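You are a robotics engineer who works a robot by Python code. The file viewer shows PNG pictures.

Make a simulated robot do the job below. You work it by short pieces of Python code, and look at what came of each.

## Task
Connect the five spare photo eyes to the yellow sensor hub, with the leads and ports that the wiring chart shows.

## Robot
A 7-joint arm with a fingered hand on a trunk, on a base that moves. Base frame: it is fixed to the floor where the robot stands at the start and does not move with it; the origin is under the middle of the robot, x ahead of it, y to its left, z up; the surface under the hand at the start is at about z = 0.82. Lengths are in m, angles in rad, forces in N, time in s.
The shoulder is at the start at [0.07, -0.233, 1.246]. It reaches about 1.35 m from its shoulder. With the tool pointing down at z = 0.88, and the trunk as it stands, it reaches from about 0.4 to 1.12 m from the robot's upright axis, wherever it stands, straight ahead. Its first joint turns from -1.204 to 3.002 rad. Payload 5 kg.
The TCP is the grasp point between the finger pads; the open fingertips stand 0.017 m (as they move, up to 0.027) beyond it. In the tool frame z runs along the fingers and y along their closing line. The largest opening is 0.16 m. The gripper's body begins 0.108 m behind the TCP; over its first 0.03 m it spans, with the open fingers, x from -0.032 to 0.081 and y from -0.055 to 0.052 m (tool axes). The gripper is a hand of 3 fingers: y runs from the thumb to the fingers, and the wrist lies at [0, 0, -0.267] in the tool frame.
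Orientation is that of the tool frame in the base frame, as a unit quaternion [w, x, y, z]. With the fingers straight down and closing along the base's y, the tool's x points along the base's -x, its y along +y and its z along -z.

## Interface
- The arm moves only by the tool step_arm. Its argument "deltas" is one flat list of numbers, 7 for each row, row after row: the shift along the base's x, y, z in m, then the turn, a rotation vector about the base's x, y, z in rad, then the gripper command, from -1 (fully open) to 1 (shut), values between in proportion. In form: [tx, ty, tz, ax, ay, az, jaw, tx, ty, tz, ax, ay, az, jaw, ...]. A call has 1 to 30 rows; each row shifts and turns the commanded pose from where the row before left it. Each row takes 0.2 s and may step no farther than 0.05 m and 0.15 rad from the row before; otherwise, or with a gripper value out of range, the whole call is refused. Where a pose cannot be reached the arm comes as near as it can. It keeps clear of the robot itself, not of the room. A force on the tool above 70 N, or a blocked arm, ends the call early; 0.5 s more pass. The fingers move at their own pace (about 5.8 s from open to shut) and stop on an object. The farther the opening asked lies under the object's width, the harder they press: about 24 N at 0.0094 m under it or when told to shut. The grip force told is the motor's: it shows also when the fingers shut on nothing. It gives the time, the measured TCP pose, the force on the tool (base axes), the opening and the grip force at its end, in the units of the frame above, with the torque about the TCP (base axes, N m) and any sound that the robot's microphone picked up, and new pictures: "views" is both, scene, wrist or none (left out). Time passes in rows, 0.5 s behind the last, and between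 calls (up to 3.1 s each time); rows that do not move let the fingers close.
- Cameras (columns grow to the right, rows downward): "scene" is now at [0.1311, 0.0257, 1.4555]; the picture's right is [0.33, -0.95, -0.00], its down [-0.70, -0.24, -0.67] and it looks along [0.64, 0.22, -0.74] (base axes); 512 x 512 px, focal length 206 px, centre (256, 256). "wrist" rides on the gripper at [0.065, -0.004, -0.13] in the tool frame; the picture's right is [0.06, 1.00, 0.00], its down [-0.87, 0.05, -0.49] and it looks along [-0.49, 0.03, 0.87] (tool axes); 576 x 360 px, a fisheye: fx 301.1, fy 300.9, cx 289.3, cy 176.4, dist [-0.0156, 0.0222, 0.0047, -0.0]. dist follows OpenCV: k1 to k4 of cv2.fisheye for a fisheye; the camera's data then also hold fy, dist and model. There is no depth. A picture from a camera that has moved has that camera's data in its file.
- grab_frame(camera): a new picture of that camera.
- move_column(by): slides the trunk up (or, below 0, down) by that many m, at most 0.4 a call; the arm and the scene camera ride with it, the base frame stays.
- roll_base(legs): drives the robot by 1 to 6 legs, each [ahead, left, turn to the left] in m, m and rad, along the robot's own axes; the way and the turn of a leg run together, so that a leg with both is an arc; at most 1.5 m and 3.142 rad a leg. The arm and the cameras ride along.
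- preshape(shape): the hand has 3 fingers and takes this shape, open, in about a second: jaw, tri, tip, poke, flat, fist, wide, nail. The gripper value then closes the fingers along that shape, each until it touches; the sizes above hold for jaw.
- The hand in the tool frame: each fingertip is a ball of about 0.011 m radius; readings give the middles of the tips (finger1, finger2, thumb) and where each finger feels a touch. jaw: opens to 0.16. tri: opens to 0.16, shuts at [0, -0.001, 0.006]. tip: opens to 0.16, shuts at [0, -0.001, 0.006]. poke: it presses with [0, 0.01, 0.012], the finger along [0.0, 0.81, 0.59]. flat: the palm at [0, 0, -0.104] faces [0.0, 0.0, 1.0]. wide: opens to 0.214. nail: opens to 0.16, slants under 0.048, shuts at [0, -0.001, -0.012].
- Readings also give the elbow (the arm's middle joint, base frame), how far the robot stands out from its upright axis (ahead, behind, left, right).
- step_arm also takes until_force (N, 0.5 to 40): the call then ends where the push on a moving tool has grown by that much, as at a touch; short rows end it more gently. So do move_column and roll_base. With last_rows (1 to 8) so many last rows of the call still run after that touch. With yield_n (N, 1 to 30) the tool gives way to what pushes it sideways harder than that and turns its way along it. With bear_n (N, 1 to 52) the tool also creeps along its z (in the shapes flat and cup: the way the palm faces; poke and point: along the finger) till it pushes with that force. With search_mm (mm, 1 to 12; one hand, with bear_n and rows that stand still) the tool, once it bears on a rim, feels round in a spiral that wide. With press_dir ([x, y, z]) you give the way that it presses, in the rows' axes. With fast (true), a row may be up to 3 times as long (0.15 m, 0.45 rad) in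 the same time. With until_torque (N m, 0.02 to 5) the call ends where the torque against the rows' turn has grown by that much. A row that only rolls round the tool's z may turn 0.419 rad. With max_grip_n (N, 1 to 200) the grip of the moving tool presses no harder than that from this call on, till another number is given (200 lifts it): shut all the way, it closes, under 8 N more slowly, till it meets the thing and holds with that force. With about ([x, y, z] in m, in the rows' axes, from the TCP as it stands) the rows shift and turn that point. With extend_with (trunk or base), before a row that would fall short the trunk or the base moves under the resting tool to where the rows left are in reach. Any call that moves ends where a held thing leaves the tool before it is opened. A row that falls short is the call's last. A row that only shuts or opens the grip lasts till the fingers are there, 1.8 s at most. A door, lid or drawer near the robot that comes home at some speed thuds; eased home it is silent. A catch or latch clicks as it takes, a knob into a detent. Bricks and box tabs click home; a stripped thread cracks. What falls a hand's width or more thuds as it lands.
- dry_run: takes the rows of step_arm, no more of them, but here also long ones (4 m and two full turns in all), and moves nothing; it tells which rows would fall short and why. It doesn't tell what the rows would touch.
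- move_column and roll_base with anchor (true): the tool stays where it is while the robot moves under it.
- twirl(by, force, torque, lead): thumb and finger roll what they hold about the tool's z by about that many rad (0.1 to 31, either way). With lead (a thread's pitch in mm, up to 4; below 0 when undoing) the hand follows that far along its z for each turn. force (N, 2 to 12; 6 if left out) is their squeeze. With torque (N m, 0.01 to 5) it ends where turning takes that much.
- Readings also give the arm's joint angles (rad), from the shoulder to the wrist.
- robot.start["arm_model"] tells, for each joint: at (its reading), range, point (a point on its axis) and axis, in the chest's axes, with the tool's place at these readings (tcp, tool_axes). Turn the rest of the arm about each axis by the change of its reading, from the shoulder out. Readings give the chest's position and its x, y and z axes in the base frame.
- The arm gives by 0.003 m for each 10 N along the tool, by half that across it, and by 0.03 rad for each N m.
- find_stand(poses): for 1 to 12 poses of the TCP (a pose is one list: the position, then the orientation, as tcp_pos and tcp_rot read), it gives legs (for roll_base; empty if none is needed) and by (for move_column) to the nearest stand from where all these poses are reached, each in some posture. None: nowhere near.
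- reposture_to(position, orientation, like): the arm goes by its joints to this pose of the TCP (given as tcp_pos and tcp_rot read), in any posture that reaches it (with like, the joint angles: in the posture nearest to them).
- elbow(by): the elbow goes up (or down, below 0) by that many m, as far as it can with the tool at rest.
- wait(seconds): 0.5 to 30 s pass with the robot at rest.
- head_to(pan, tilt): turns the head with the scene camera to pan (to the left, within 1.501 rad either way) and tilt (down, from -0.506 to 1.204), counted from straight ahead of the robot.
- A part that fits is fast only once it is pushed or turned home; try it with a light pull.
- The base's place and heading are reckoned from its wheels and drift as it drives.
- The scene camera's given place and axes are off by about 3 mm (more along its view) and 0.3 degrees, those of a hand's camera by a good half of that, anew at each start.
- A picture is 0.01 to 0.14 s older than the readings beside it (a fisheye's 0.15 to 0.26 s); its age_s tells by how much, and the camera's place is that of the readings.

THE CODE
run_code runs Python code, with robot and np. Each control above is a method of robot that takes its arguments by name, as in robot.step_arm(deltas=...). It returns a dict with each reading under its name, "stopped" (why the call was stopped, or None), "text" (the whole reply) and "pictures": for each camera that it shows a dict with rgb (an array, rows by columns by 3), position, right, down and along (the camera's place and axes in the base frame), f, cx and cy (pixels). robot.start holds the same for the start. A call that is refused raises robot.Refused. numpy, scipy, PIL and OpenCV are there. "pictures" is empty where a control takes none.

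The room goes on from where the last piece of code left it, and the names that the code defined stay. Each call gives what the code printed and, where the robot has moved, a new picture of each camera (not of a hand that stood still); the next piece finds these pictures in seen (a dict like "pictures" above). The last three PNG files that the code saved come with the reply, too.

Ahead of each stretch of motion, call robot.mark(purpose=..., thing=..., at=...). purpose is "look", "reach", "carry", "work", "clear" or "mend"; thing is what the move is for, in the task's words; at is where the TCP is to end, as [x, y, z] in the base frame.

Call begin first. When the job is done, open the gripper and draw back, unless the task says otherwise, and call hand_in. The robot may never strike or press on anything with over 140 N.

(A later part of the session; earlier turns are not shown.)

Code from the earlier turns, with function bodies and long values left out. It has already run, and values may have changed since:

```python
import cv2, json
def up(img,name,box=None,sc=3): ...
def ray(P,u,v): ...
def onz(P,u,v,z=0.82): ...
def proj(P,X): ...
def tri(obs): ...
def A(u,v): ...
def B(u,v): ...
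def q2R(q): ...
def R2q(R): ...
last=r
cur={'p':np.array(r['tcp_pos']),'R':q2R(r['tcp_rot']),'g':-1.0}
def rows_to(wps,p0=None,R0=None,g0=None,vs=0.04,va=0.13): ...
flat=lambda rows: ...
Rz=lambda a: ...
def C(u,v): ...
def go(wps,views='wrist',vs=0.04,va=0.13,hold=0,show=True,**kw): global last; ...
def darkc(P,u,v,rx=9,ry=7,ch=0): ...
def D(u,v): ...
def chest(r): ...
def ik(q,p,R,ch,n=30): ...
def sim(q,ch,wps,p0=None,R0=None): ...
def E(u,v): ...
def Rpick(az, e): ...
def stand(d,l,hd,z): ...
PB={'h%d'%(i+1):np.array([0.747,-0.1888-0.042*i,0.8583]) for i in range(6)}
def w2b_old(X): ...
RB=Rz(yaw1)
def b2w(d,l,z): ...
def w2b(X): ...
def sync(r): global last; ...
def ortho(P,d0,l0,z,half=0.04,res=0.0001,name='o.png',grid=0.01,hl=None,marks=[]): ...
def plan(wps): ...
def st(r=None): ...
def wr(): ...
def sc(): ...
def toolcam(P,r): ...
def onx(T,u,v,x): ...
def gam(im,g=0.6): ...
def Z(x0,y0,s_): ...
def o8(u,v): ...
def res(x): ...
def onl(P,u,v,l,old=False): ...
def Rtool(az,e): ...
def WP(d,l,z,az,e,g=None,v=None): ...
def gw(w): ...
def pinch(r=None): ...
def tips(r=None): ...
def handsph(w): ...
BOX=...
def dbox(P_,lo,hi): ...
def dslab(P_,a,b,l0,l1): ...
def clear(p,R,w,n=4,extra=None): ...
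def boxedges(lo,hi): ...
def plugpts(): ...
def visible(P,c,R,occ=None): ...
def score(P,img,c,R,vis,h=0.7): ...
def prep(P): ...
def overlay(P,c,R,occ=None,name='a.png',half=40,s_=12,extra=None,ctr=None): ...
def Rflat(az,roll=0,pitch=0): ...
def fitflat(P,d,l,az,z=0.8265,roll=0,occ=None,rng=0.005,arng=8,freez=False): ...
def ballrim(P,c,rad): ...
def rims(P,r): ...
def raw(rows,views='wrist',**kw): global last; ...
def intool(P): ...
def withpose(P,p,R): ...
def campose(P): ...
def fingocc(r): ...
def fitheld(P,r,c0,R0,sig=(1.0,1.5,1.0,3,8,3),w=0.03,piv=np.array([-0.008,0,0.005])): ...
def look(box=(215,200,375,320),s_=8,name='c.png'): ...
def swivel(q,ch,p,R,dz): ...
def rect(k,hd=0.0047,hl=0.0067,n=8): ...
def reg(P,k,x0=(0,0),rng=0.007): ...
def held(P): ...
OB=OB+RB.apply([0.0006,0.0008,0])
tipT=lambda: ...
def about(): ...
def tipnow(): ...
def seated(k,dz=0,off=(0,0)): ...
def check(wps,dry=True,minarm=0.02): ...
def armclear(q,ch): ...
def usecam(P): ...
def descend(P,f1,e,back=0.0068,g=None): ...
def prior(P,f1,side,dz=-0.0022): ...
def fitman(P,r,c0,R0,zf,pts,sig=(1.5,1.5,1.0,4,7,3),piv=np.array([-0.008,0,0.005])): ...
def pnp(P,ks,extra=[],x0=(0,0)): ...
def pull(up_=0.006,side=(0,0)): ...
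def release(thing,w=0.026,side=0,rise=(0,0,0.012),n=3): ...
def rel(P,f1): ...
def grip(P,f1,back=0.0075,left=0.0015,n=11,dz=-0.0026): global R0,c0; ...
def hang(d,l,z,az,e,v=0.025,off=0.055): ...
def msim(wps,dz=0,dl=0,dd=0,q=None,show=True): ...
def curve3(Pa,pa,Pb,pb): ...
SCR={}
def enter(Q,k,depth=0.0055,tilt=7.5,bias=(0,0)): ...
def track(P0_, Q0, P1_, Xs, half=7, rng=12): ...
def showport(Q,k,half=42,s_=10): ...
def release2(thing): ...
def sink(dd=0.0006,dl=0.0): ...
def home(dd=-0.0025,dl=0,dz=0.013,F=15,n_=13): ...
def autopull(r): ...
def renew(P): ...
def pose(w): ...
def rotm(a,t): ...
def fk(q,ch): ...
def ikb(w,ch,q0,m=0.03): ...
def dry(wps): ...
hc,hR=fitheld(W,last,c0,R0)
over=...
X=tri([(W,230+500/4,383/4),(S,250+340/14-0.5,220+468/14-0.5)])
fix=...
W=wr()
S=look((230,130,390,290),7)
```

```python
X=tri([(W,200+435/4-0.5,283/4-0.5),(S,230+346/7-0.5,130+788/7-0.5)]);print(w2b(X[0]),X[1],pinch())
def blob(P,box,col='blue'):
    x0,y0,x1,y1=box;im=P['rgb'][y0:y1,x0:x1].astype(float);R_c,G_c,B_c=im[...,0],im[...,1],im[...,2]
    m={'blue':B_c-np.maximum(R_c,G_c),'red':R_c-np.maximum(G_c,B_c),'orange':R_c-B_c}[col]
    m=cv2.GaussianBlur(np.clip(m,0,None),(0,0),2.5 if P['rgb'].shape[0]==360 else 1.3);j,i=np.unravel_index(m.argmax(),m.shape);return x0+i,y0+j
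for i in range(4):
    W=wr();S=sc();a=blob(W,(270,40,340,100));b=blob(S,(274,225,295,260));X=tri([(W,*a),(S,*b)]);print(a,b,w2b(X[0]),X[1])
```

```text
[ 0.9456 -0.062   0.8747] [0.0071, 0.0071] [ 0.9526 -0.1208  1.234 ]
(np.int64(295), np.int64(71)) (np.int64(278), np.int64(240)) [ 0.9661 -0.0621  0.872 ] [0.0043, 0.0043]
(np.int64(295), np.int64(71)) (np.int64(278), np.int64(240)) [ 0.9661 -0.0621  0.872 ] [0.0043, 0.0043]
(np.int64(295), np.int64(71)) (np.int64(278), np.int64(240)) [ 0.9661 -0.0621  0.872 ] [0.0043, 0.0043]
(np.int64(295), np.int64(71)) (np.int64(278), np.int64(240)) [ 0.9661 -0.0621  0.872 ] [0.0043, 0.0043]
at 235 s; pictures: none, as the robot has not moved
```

```python
lay=[hang(0.985,-0.072,1.203,243,99,0.008,0.047),hang(0.985,-0.13,1.19,246,98,0.018,0.047),hang(0.983,-0.225,1.145,246,95,0.025,0.047),hang(0.972,-0.295,1.06,240,95,0.025,0.047)]
tob=[WP(0.87,-0.255,1.05,205,103,None,0.025),WP(0.82,-0.2235,1.01,186,109,None,0.02),WP(0.817,-0.2217,0.965,184,110,None,0.012)]
if check(lay+tob):
    robot.mark(purpose="carry",thing="blue lead to the BELT photo eye",at=list(tob[-1][0]))
    r=go(lay+tob,va=0.1,hold=1)
W=wr();hc,hR=fitheld(W,last,hc,hR);zf=overlay(intool(W),hc,hR,None,half=42,s_=10)
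S=look((250,170,390,290),8)
```

```text
clear [(0.0389, 'plugTRAY', 0), (0.0415, 'BELT', 10), (0.0464, 'board', 33), (0.0475, 'wall', 1), (0.0568, 'TRAY', 0), (0.06, 'GATE', 20)] ik 0.0 [ 1.94  1.29 -2.34  1.96 -0.84 -0.24  0.11]
every row is in reach
stop: None | tcp [ 0.8435 -0.0621  0.9695] err [ 0.0012 -0.      0.002 ] rerr [0.0007 0.0009 0.0023] F [0.4, 0.2, 0.2] M [-0.01, -0.02, 0.03] w 0.0089 ff 7.7 q [1.798, 1.326, -2.15, 1.965, -0.908, -0.262, 0.089]
    ['fingertips: [[0.0146, 0.0098, 0.0054], [-0.0148, 0.0172, 0.0072], [0.0007, -0.0152, 0.0053]]', 'touch: [-, [-0.0111, 0.0104, 0.0067], [-0.0045, -0.0066, 0.0049]]', 'elbow: [0.4376, -0.3702, 1.4622]', "joints allow a turn about the tool's z of: [2.967, -3.142]"]
-5.332 [ 0.5 -0.4  0.1 -1.8  2.1  0.8] tip [0.0023 0.0065 0.0375]
-5.322 [ 0.6 -0.5 -0.  -1.8  2.1  1.1] tip [0.0023 0.0064 0.0376]
-5.31 [ 0.5 -0.4  0.  -2.3  2.4  0.6] tip [0.0021 0.0065 0.0376]
at 243 s; pictures: scene, wrist, a.png, c.png
```

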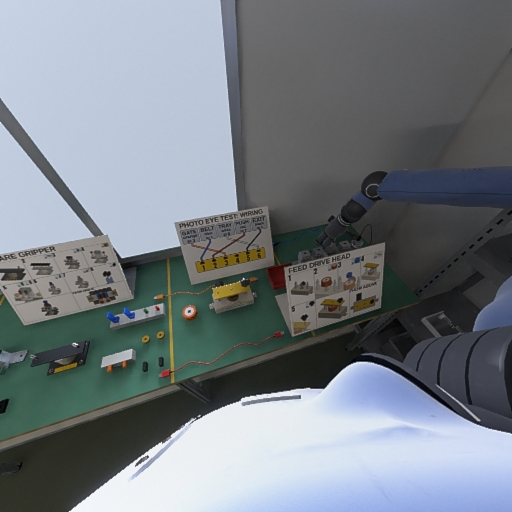

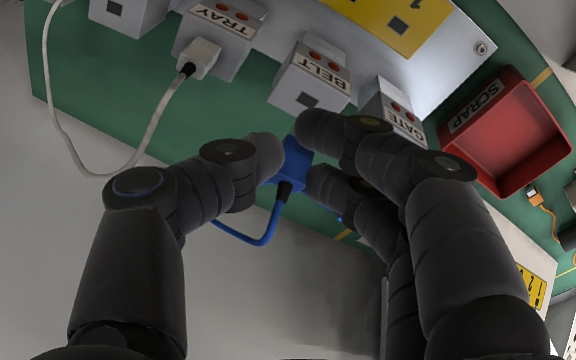

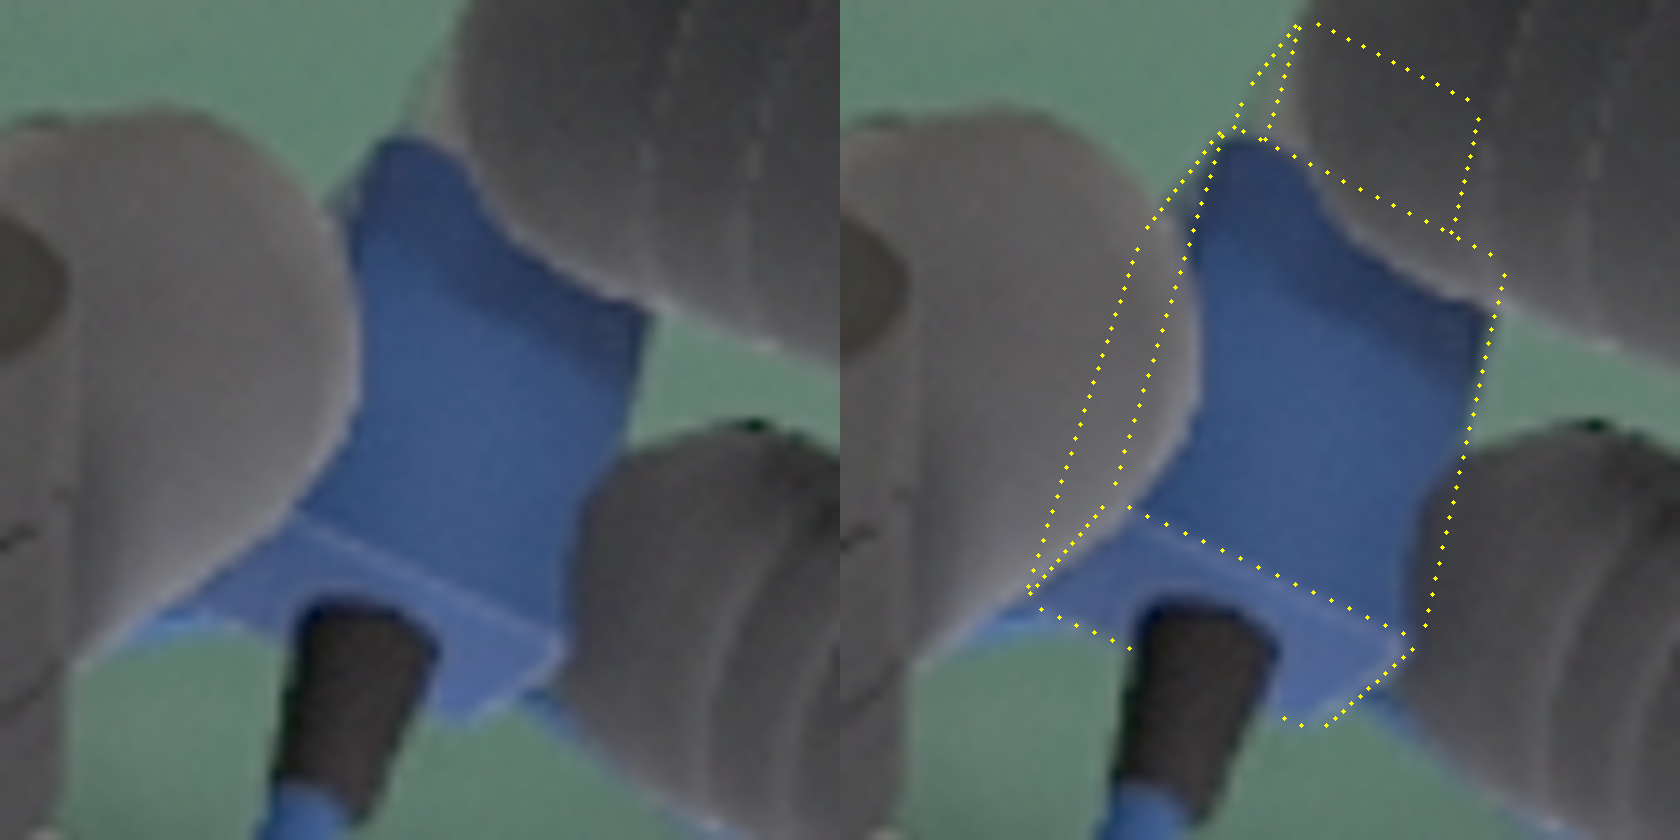

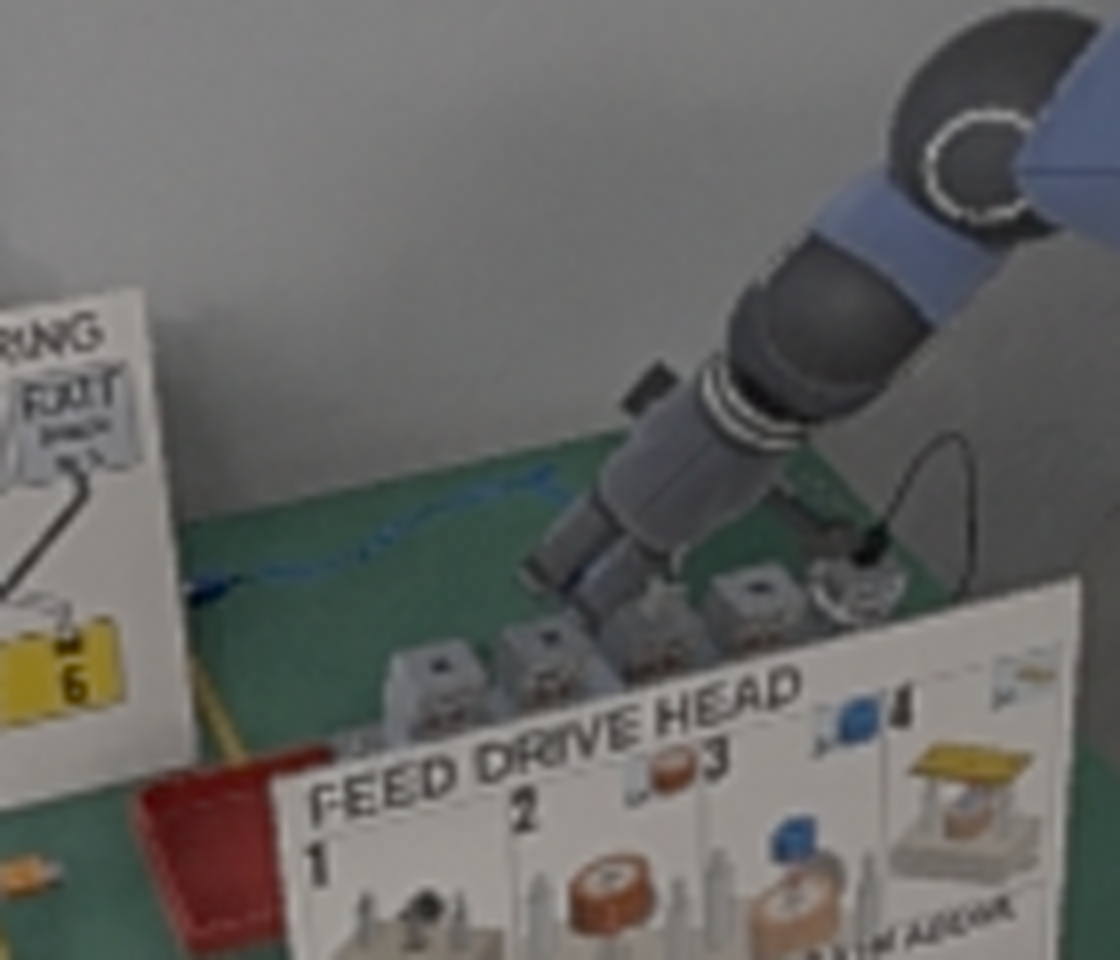

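```python
hcA,hRA=hc,hR
hc,hR=fitman(W,r,hcA,hRA,zf,[('rbr',460,724),('ftl',388,136),('rear',300,516),('rear',540,632),('right',649,320),('right',625,445),('axis',325,785),('rearb',270,640),('rearb',432,713)])
Q=pnp(W,['BELT','PUSH','h1'],extra=[(SCR['FL'],np.array([481.3,48.3]))],x0=(-0.002,0))
X_=np.concatenate([rect(k,n=14)[0] for k in('BELT','PUSH','h1')])
p_,R__=campose(Q);held(Q)
overlay(Q,p_+R__.apply(hc),R__*hR,None,half=65,s_=7,extra=RB.apply(X_)+OB,ctr=b2w(*(PB['BELT']+[0,0,0.045])))
up(gam(W['rgb']),'w.png',(461,28,501,68),16)
```

```text
[ 0.3 -0.  -0.8  1.7 -0.7 -0.2] tip [0.0022 0.0064 0.038 ] res [ 0.4  0.1  0.9  1.1 -0.3 -1.8 -0.2 -0.2 -0.4  0.6 -0.1 -0.1 -0.6]
  BELT [-0.0018 -0.0001  5.9211]
  PUSH [-0.0008  0.0007  7.0494]
  h1 [-0.0014  0.      7.5475]
cam shift [ 0.0008  0.0009 -0.0004] rot [-0.0033 -0.004  -0.0039] res [ 0.2  0.7 -0.2 -0.5  0.6  0.  -1.1 -0.3]
tip [ 0.8181 -0.2183  0.9312] axis [-0.1587 -0.001  -0.9873] wide [ 0.0026 -1.      0.0006]
at 243 s; pictures: a.png, w.png
```

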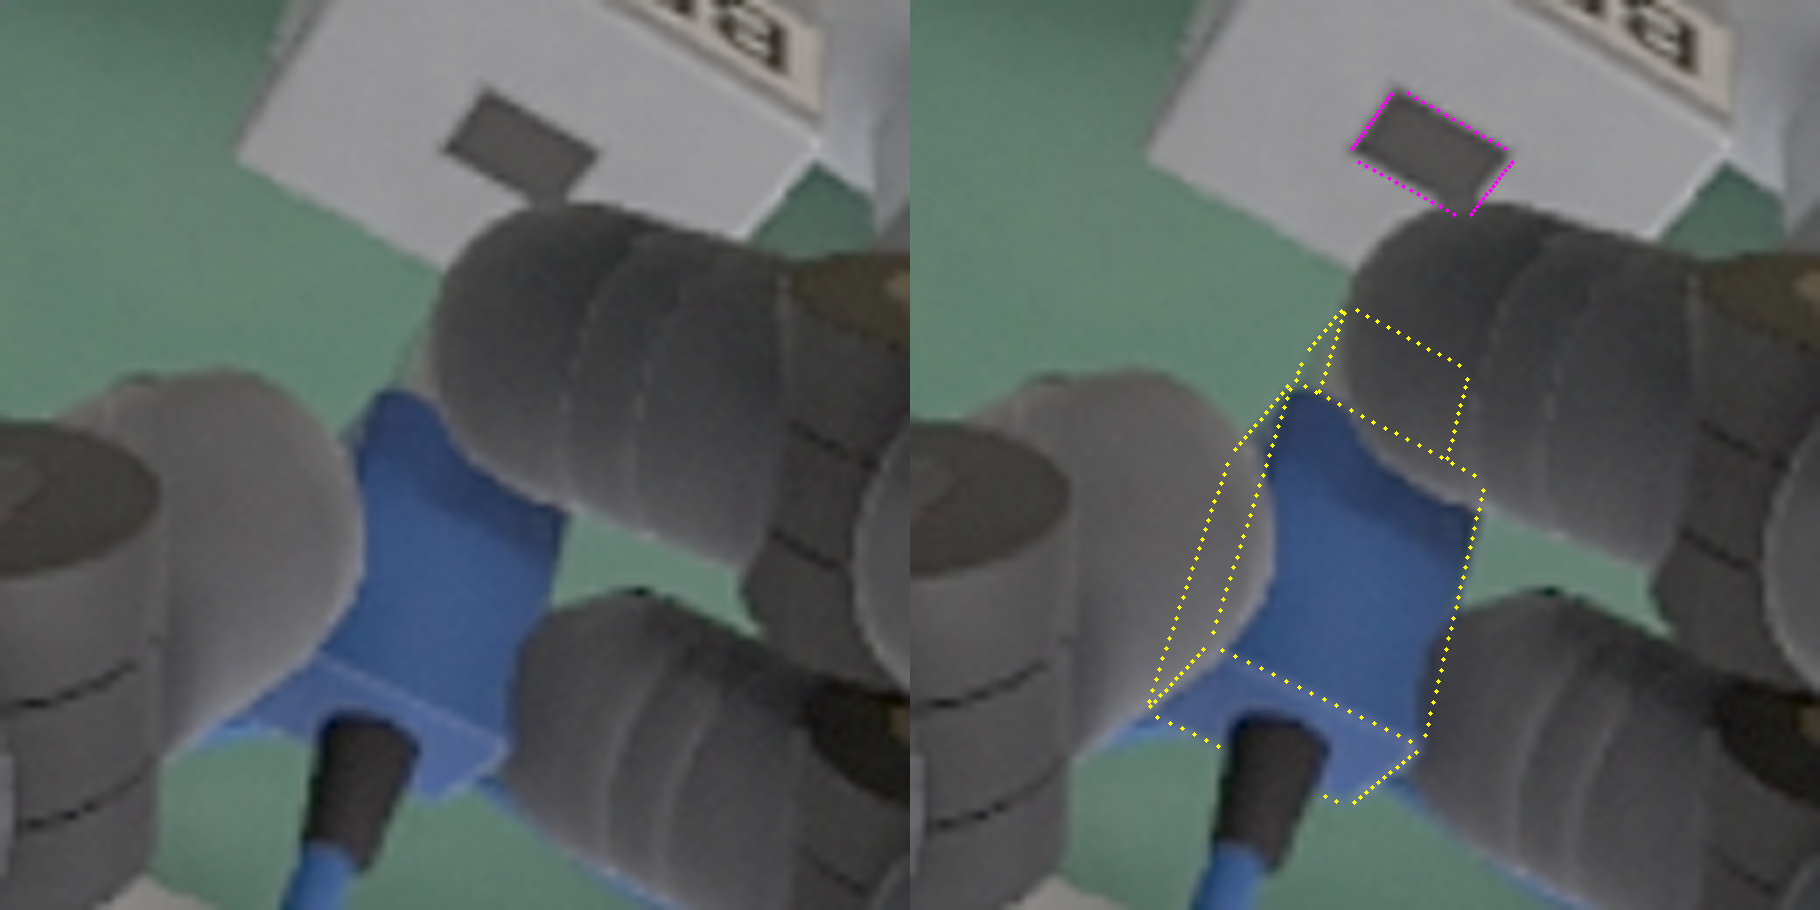

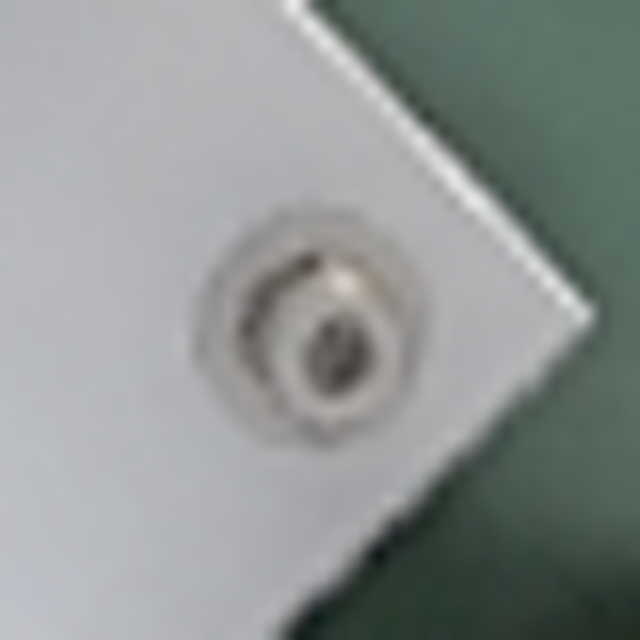

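```python
Q=pnp(W,['BELT','PUSH','h1'],extra=[(SCR['FL'],np.array([480.0,47.8]))],x0=(-0.002,0))
W0,Q0=W,Q
robot.mark(purpose="work",thing="blue plug into the BELT photo eye",at=list(cur['p']+[0,0,-0.043]))
r=enter(Q,'BELT',bias=(0,-0.0003))
W=wr();Q=pnp(W,['PUSH','h1','h2'],x0=(-0.0015,0));showport(Q,'BELT')
```

```text
BELT [-0.0018 -0.0001  5.9211]
  PUSH [-0.0008  0.0007  7.0494]
  h1 [-0.0014  0.      7.5475]
cam shift [0.0008 0.0003 0.0001] rot [-0.001  -0.0024 -0.0034] res [ 0.2  0.5 -0.1 -0.4  0.1 -0.1 -0.5 -0.1]
tip [ 0.818  -0.2184  0.9318] axis [-0.1599  0.0015 -0.9871] wide [ 0.0032 -1.     -0.002 ]
shift [-0.0018 -0.0006 -0.0255] turn [-0.06   -1.7032 -0.1448]
wrist_force: [-0.7, -0.4, 0.4] | moment: [0.01, 0.01, 0.03] | width: 0.0092 | finger_force: 8.9 | fingertips: [[0.0149, 0.0086, 0.004], [-0.0155, 0.0167, 0.0065], [0.0, -0.0148, 0.0043]] | touch: [-, [-0.012, 0.0099, 0.0053], [-0.005, -0.0059, 0.0052]] | joint angles: [1.688, 1.333, -2.103, 1.96, -0.831, -0.323, 0.058] | stopped in row 16: the force on the tool changed by as much as was asked; the commanded pose now lies on the row's line, as far along as the tool got
pinch [ 0.8147 -0.2223  0.9345] Fb [-0.7625 -0.2618  0.4   ]
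tip - port [-0.0011 -0.0004 -0.0015]
  PUSH [-0.0006 -0.0012  6.8091]
  h1 [-0.0016 -0.0007  6.4624]
  h2 [-0.0014 -0.0012  6.4436]
cam shift [ 0.0013  0.001  -0.0005] rot [ 0.0008 -0.0006 -0.0024] res [-0.1 -0.2 -0.3 -0.   0.3  0.2]
tip [ 0.8163 -0.2184  0.8987] axis [-0.1334 -0.0034 -0.9911] wide [-0.0031 -1.      0.0038]
at 247 s; pictures: scene, wrist, a.png
```

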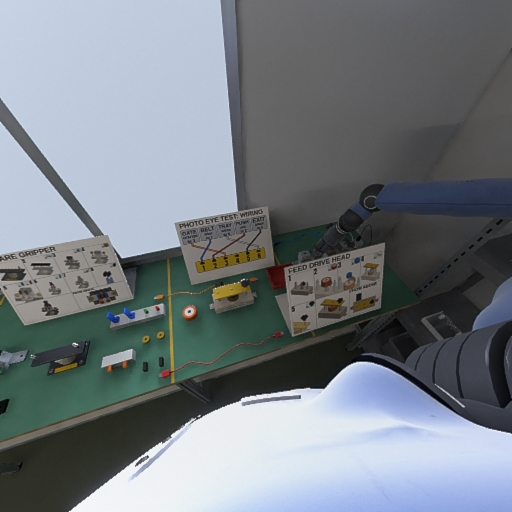

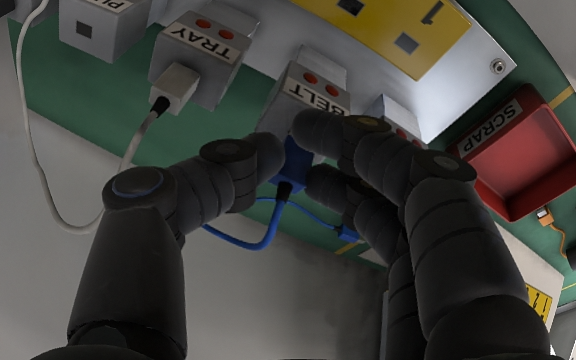

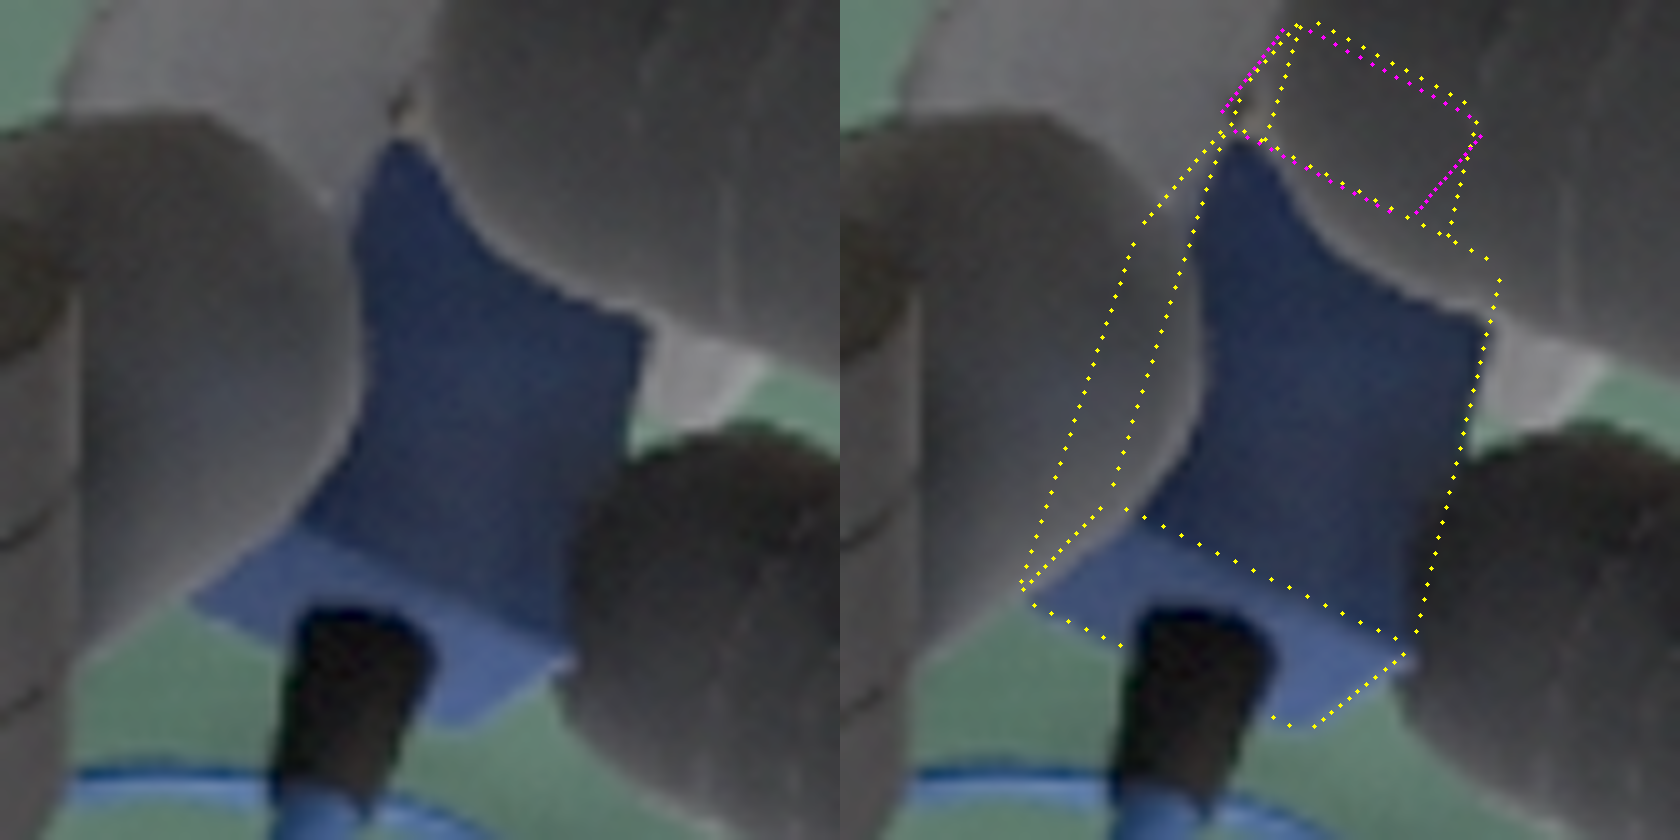

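```python
r=sink(-0.0006,0.0);print(tipnow()-PB['BELT'])
W=wr();Q=pnp(W,['PUSH','h1','h2'],x0=(-0.0015,0));showport(Q,'BELT')
```

```text
wrist_force: [0.3, 0.9, 4.7] | mean force: [-0.26, 0.4, 3.26] | moment: [0.03, -0.04, 0.04] | width: 0.0091 | finger_force: 11.2 | fingertips: [[0.0155, 0.0078, 0.0039], [-0.0155, 0.0167, 0.0065], [0.0, -0.0148, 0.0043]] | touch: [-, [-0.012, 0.0095, 0.0063], [-0.0039, -0.0063, 0.0047]] | joint angles: [1.679, 1.333, -2.105, 1.957, -0.82, -0.325, 0.052]
pinch [ 0.8141 -0.2221  0.9299] Fb [0.4633 0.8279 4.7   ]
sank 0.0045999999999999375
[-0.0017 -0.0002 -0.0061]
  PUSH [-0.0016 -0.0014  6.8744]
  h1 [-0.002  -0.0014  6.4096]
  h2 [-0.0019 -0.0016  7.4956]
cam shift [ 0.0017  0.0014 -0.    ] rot [ 0.0008 -0.0006 -0.0014] res [-0.  -0.1 -0.2  0.   0.2  0.1]
tip [ 0.8158 -0.2184  0.8943] axis [-0.1316 -0.0042 -0.9913] wide [-0.0037 -1.      0.0048]
at 249 s; pictures: scene, wrist, a.png
```

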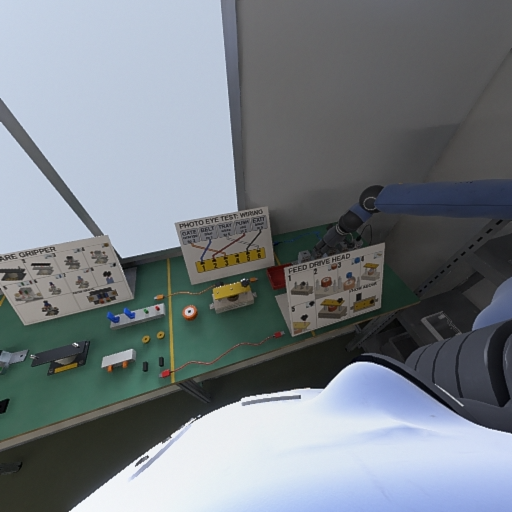

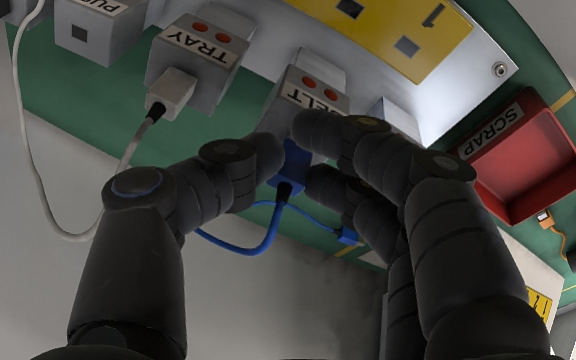

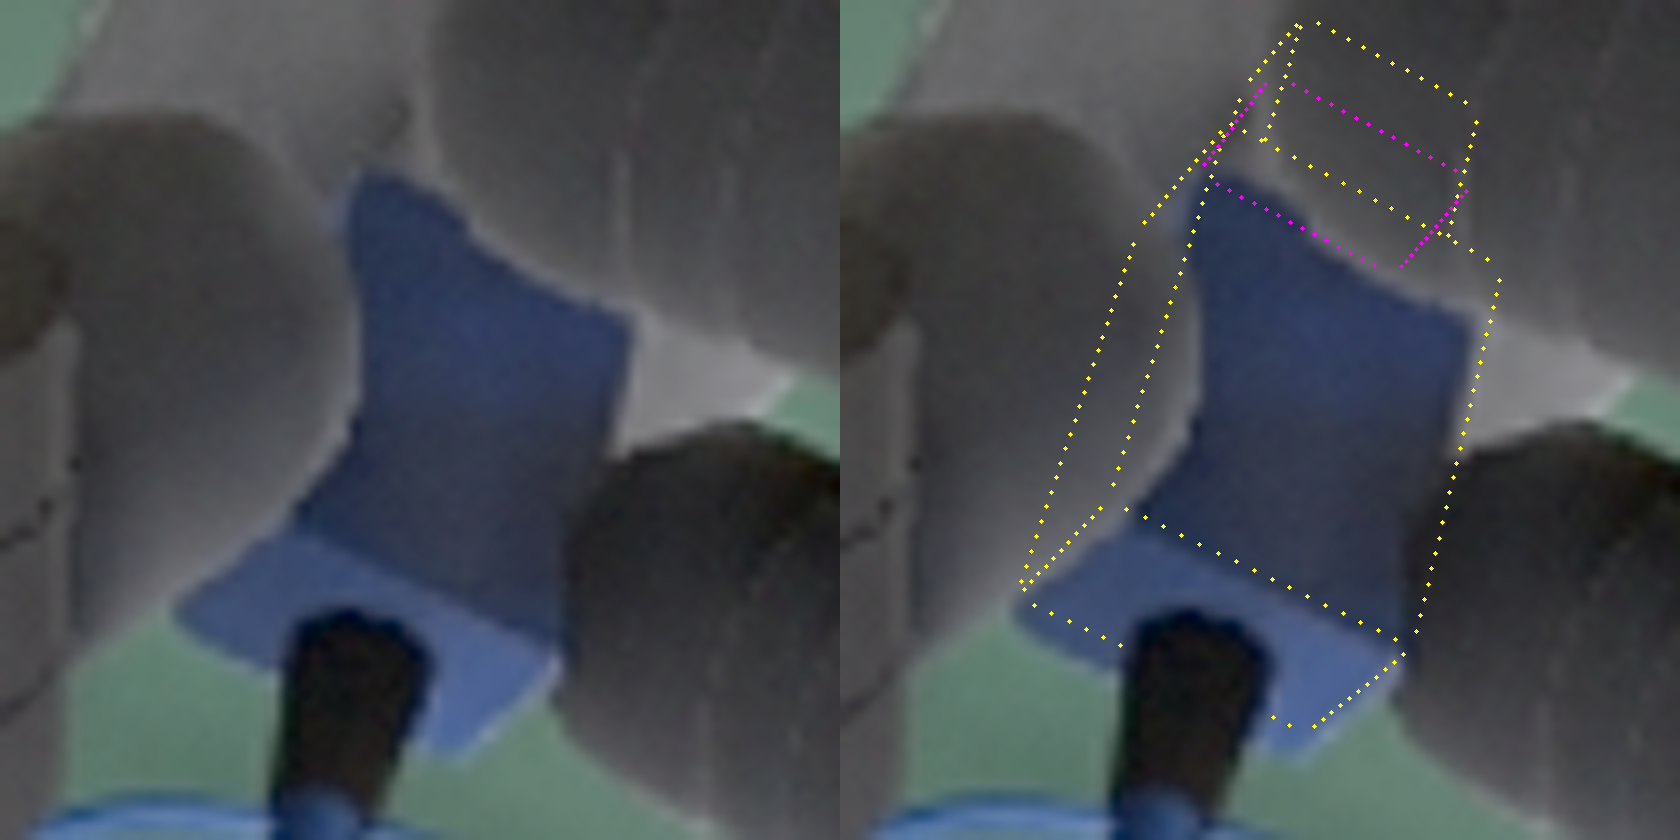

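```python
r=home(dd=-0.003,dl=0,dz=0.012,F=12);print(tipnow()-PB['BELT'])
W=wr();Q=pnp(W,['PUSH','h1','h2'],x0=(-0.0015,0));showport(Q,'BELT')
```

```text
wrist_force: [-0.1, 0.2, 8.8] | mean force: [-0.23, -0.42, 8.08] | moment: [0.05, -0.11, -0.01] | width: 0.0095 | finger_force: 13.6 | fingertips: [[0.0141, 0.0071, 0.003], [-0.0155, 0.0167, 0.0065], [-0.0003, -0.0146, 0.0048]] | touch: [-, [-0.0114, 0.0106, 0.0058], [-0.004, -0.0061, 0.0041]] | joint angles: [1.66, 1.332, -2.107, 1.955, -0.796, -0.333, 0.044] | heard: snap
pinch [ 0.8108 -0.2222  0.9214] Fb [-0.0608  0.2152  8.8   ]
[-0.0047 -0.0001 -0.0146]
  PUSH [ 0.0003 -0.003   6.6597]
  h1 [-0.0013 -0.0005  5.8644]
  h2 [-0.0011 -0.0012  8.4363]
cam shift [ 0.0015  0.0014 -0.0018] rot [ 0.0006 -0.0002 -0.001 ] res [ 0.  -0.1 -0.2  0.   0.2  0.1]
tip [ 0.8134 -0.2181  0.8852] axis [-0.1286 -0.0023 -0.9917] wide [-0.0043 -1.      0.0028]
at 252 s; pictures: scene, wrist, a.png
```

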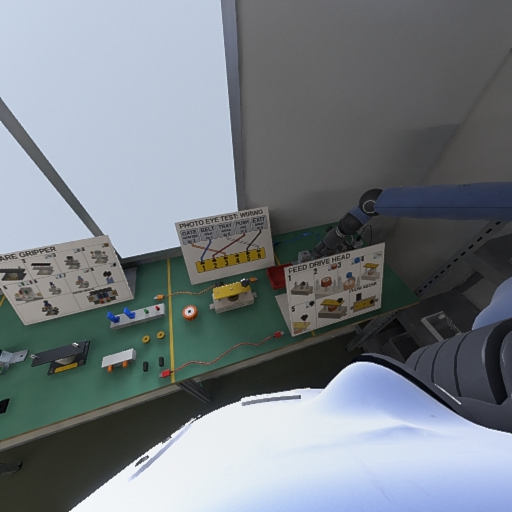

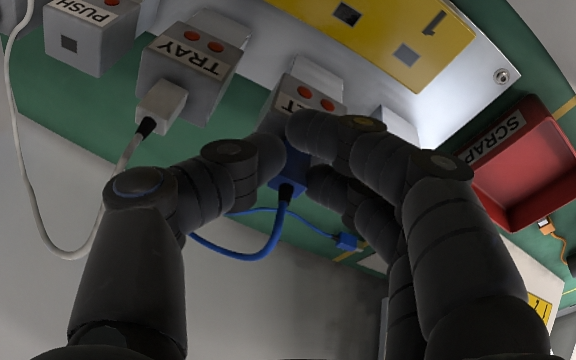

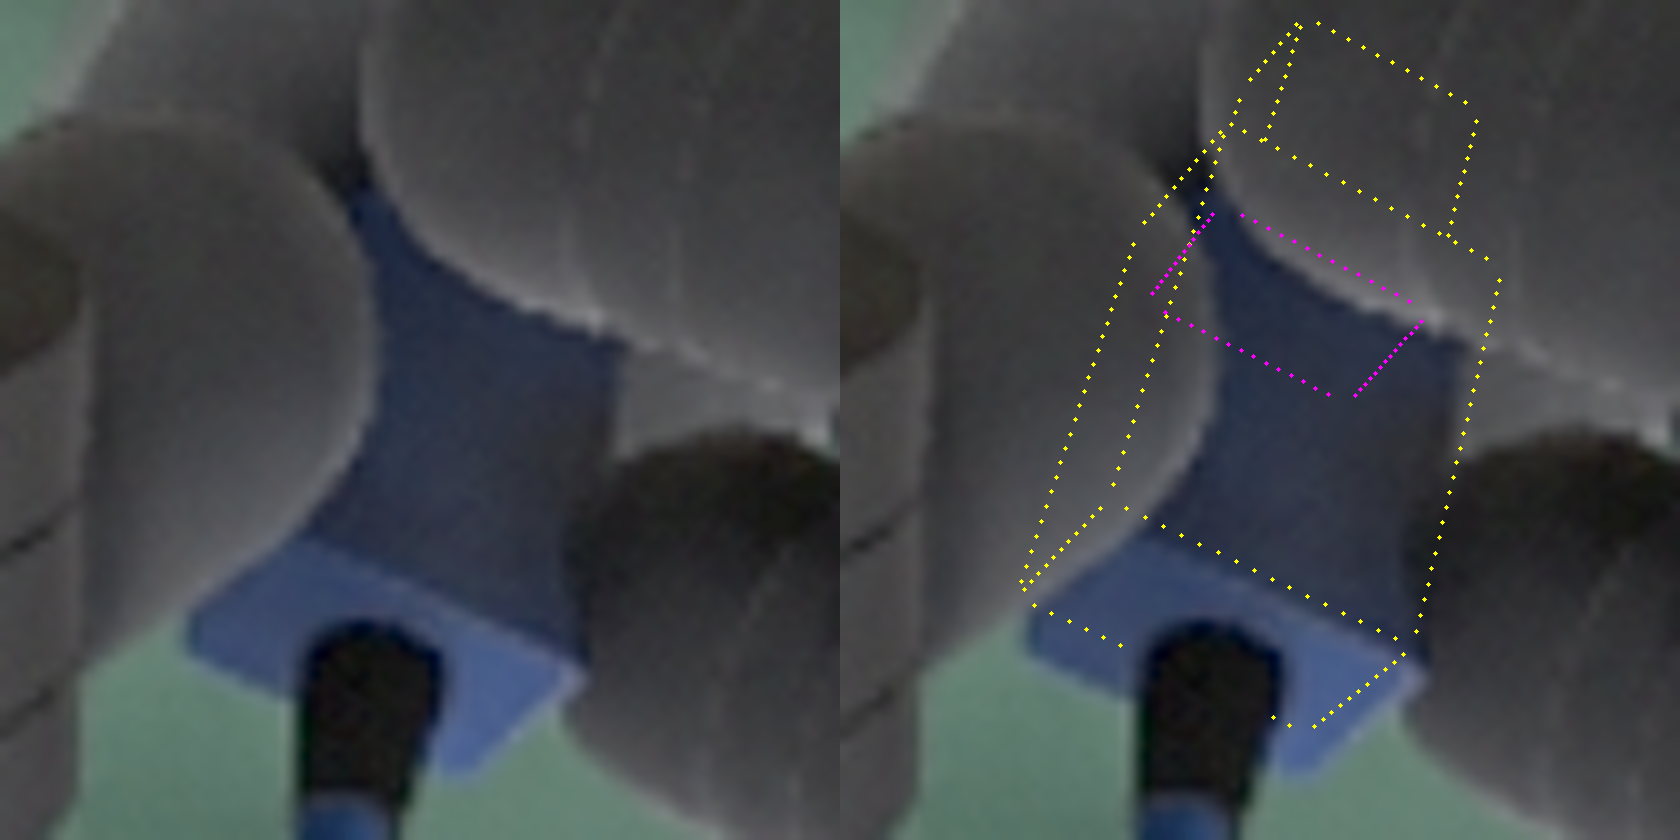

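```python
r=autopull(r)
if r['mean force'][2]<-1.2:
    r=release("blue plug in the BELT photo eye",rise=(-0.002,0,0.016),n=5)
    BOX['plugBELT']=((0.81,-0.228,0.9),(0.823,-0.21,0.94))
W=wr();up(gam(W['rgb']),'w.png',(0,0,576,360),2.5)
S=look((250,170,390,290),8)
```

```text
wrist_force: [0.2, 0.7, 0.0] | mean force: [0.31, 1.39, 0.76] | moment: [0.06, 0.0, -0.05] | width: 0.0084 | finger_force: 6.0 | fingertips: [[0.0149, 0.0103, 0.0049], [-0.0147, 0.0175, 0.0067], [-0.0003, -0.016, 0.0048]] | touch: [-, [-0.0124, 0.0102, 0.0063], [-0.0039, -0.0074, 0.0048]] | joint angles: [1.662, 1.333, -2.101, 1.957, -0.808, -0.332, 0.047]
pinch [ 0.81   -0.2216  0.9221] Fb [0.3276 0.6501 0.    ]
at 254 s; pictures: scene, wrist, w.png, c.png
```

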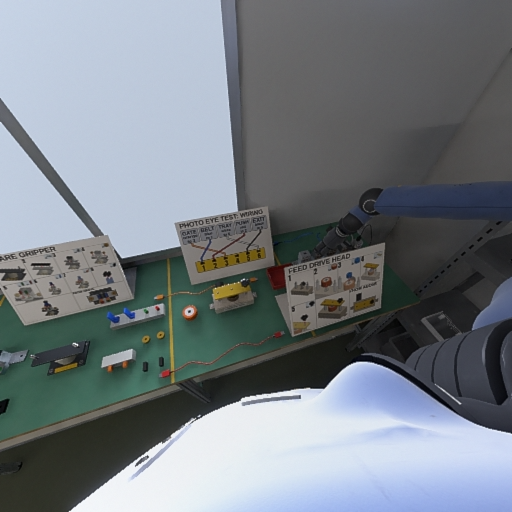

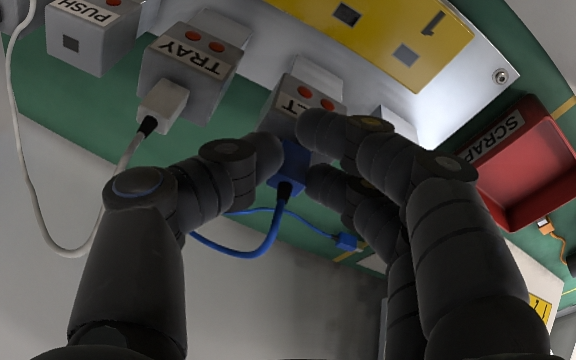

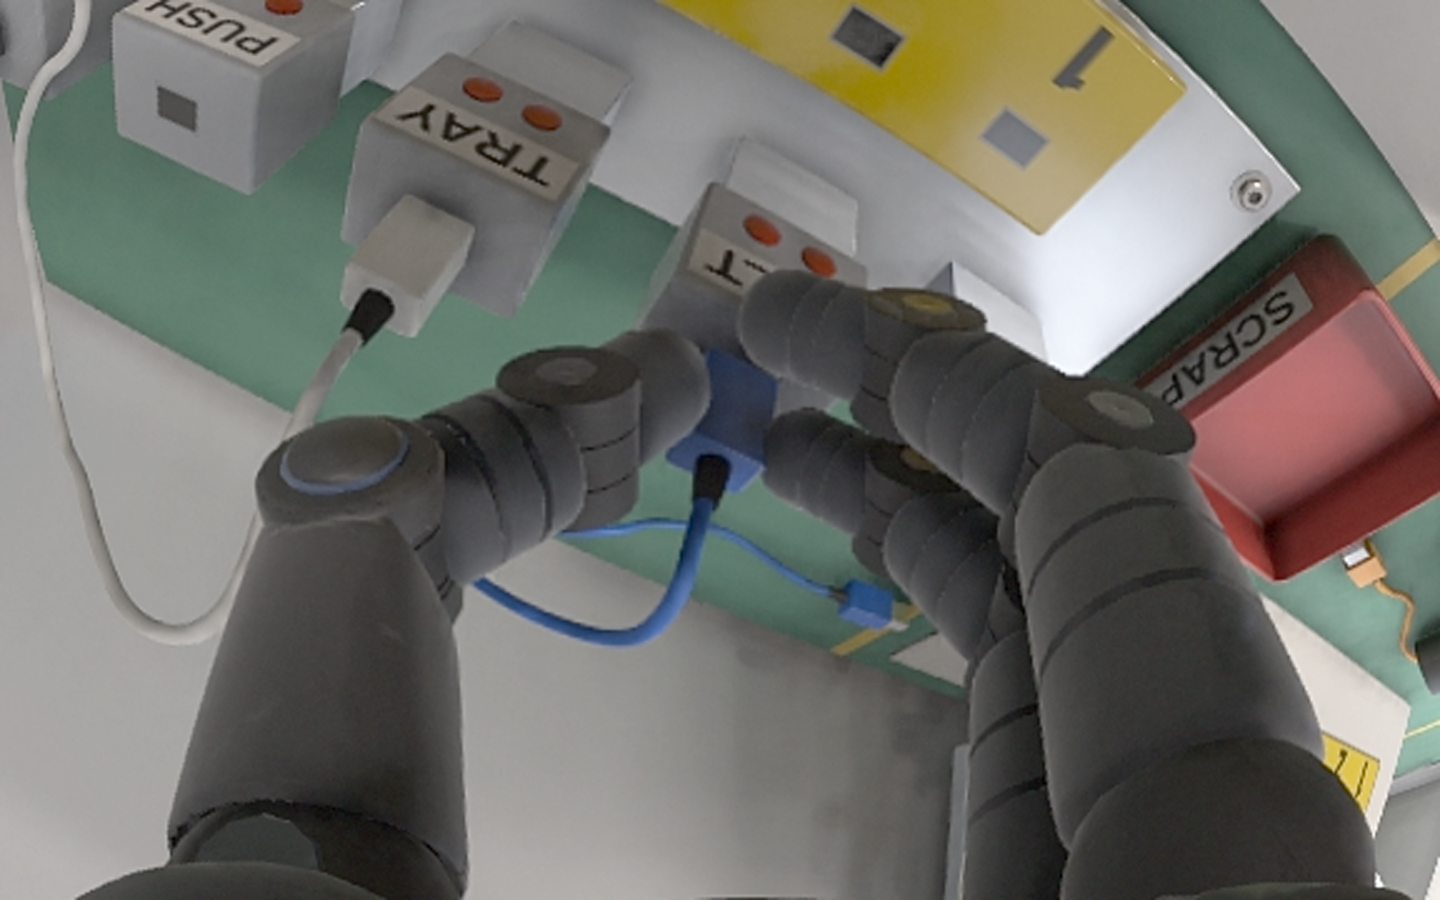

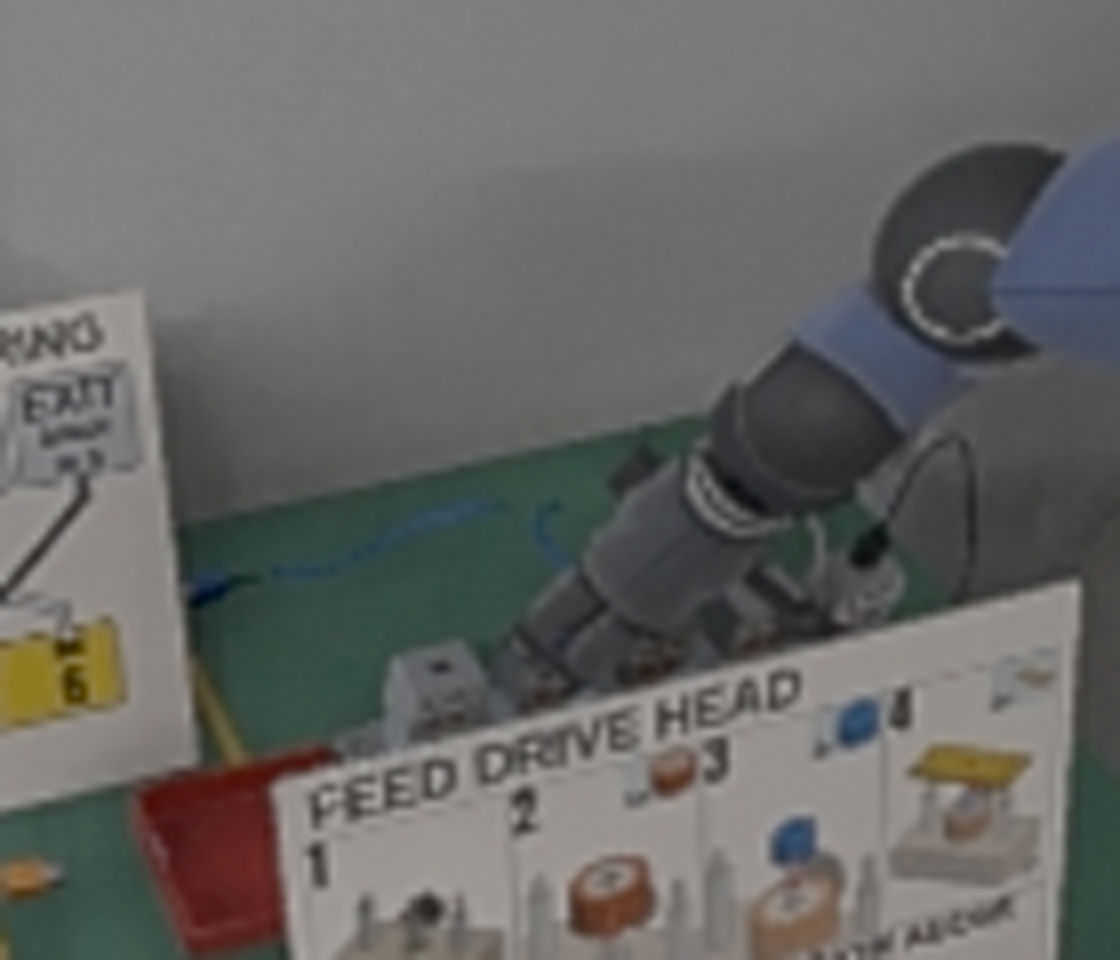

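```python
r=pull(0.002,(0,0.0003))
if r['mean force'][2]<-1.2:
    r=release("blue plug in the BELT photo eye",rise=(-0.002,0,0.016),n=5)
    BOX['plugBELT']=((0.81,-0.228,0.9),(0.823,-0.21,0.94))
Wb=W;up(gam(Wb['rgb']),'b.png',(321,216,371,266),18)
W=wr();up(gam(W['rgb']),'w.png',(0,0,576,360),2.5)
S=look((250,170,390,290),8)
```

```text
wrist_force: [2.0, 0.0, -4.2] | mean force: [1.9, 0.1, -3.99] | moment: [0.02, 0.0, -0.01] | width: 0.007 | finger_force: 12.5 | fingertips: [[0.0151, 0.0069, 0.0025], [-0.0147, 0.0175, 0.0067], [-0.0002, -0.0143, 0.005]] | touch: [-, [-0.0124, 0.0098, 0.0063], [-0.0048, -0.0059, 0.0042]] | joint angles: [1.662, 1.333, -2.1, 1.958, -0.812, -0.333, 0.049]
pinch [ 0.8106 -0.2224  0.9241] Fb [ 1.9646 -0.3746 -4.2   ]
wrist_force: [0.1, -0.8, 0.5] | moment: [0.03, -0.03, 0.0] | width: 0.0259 | finger_force: 0.0 | fingertips: [[0.0156, 0.0229, 0.0058], [-0.015, 0.0241, 0.0067], [0.0004, -0.0251, 0.0043]] | joint angles: [1.752, 1.391, -2.021, 2.032, -0.984, -0.295, 0.099]
pinch [ 0.7997 -0.2218  1.0047] Fb [-0.0516 -0.8046  0.5   ]
at 258 s; pictures: scene, wrist, b.png, w.png, c.png
```

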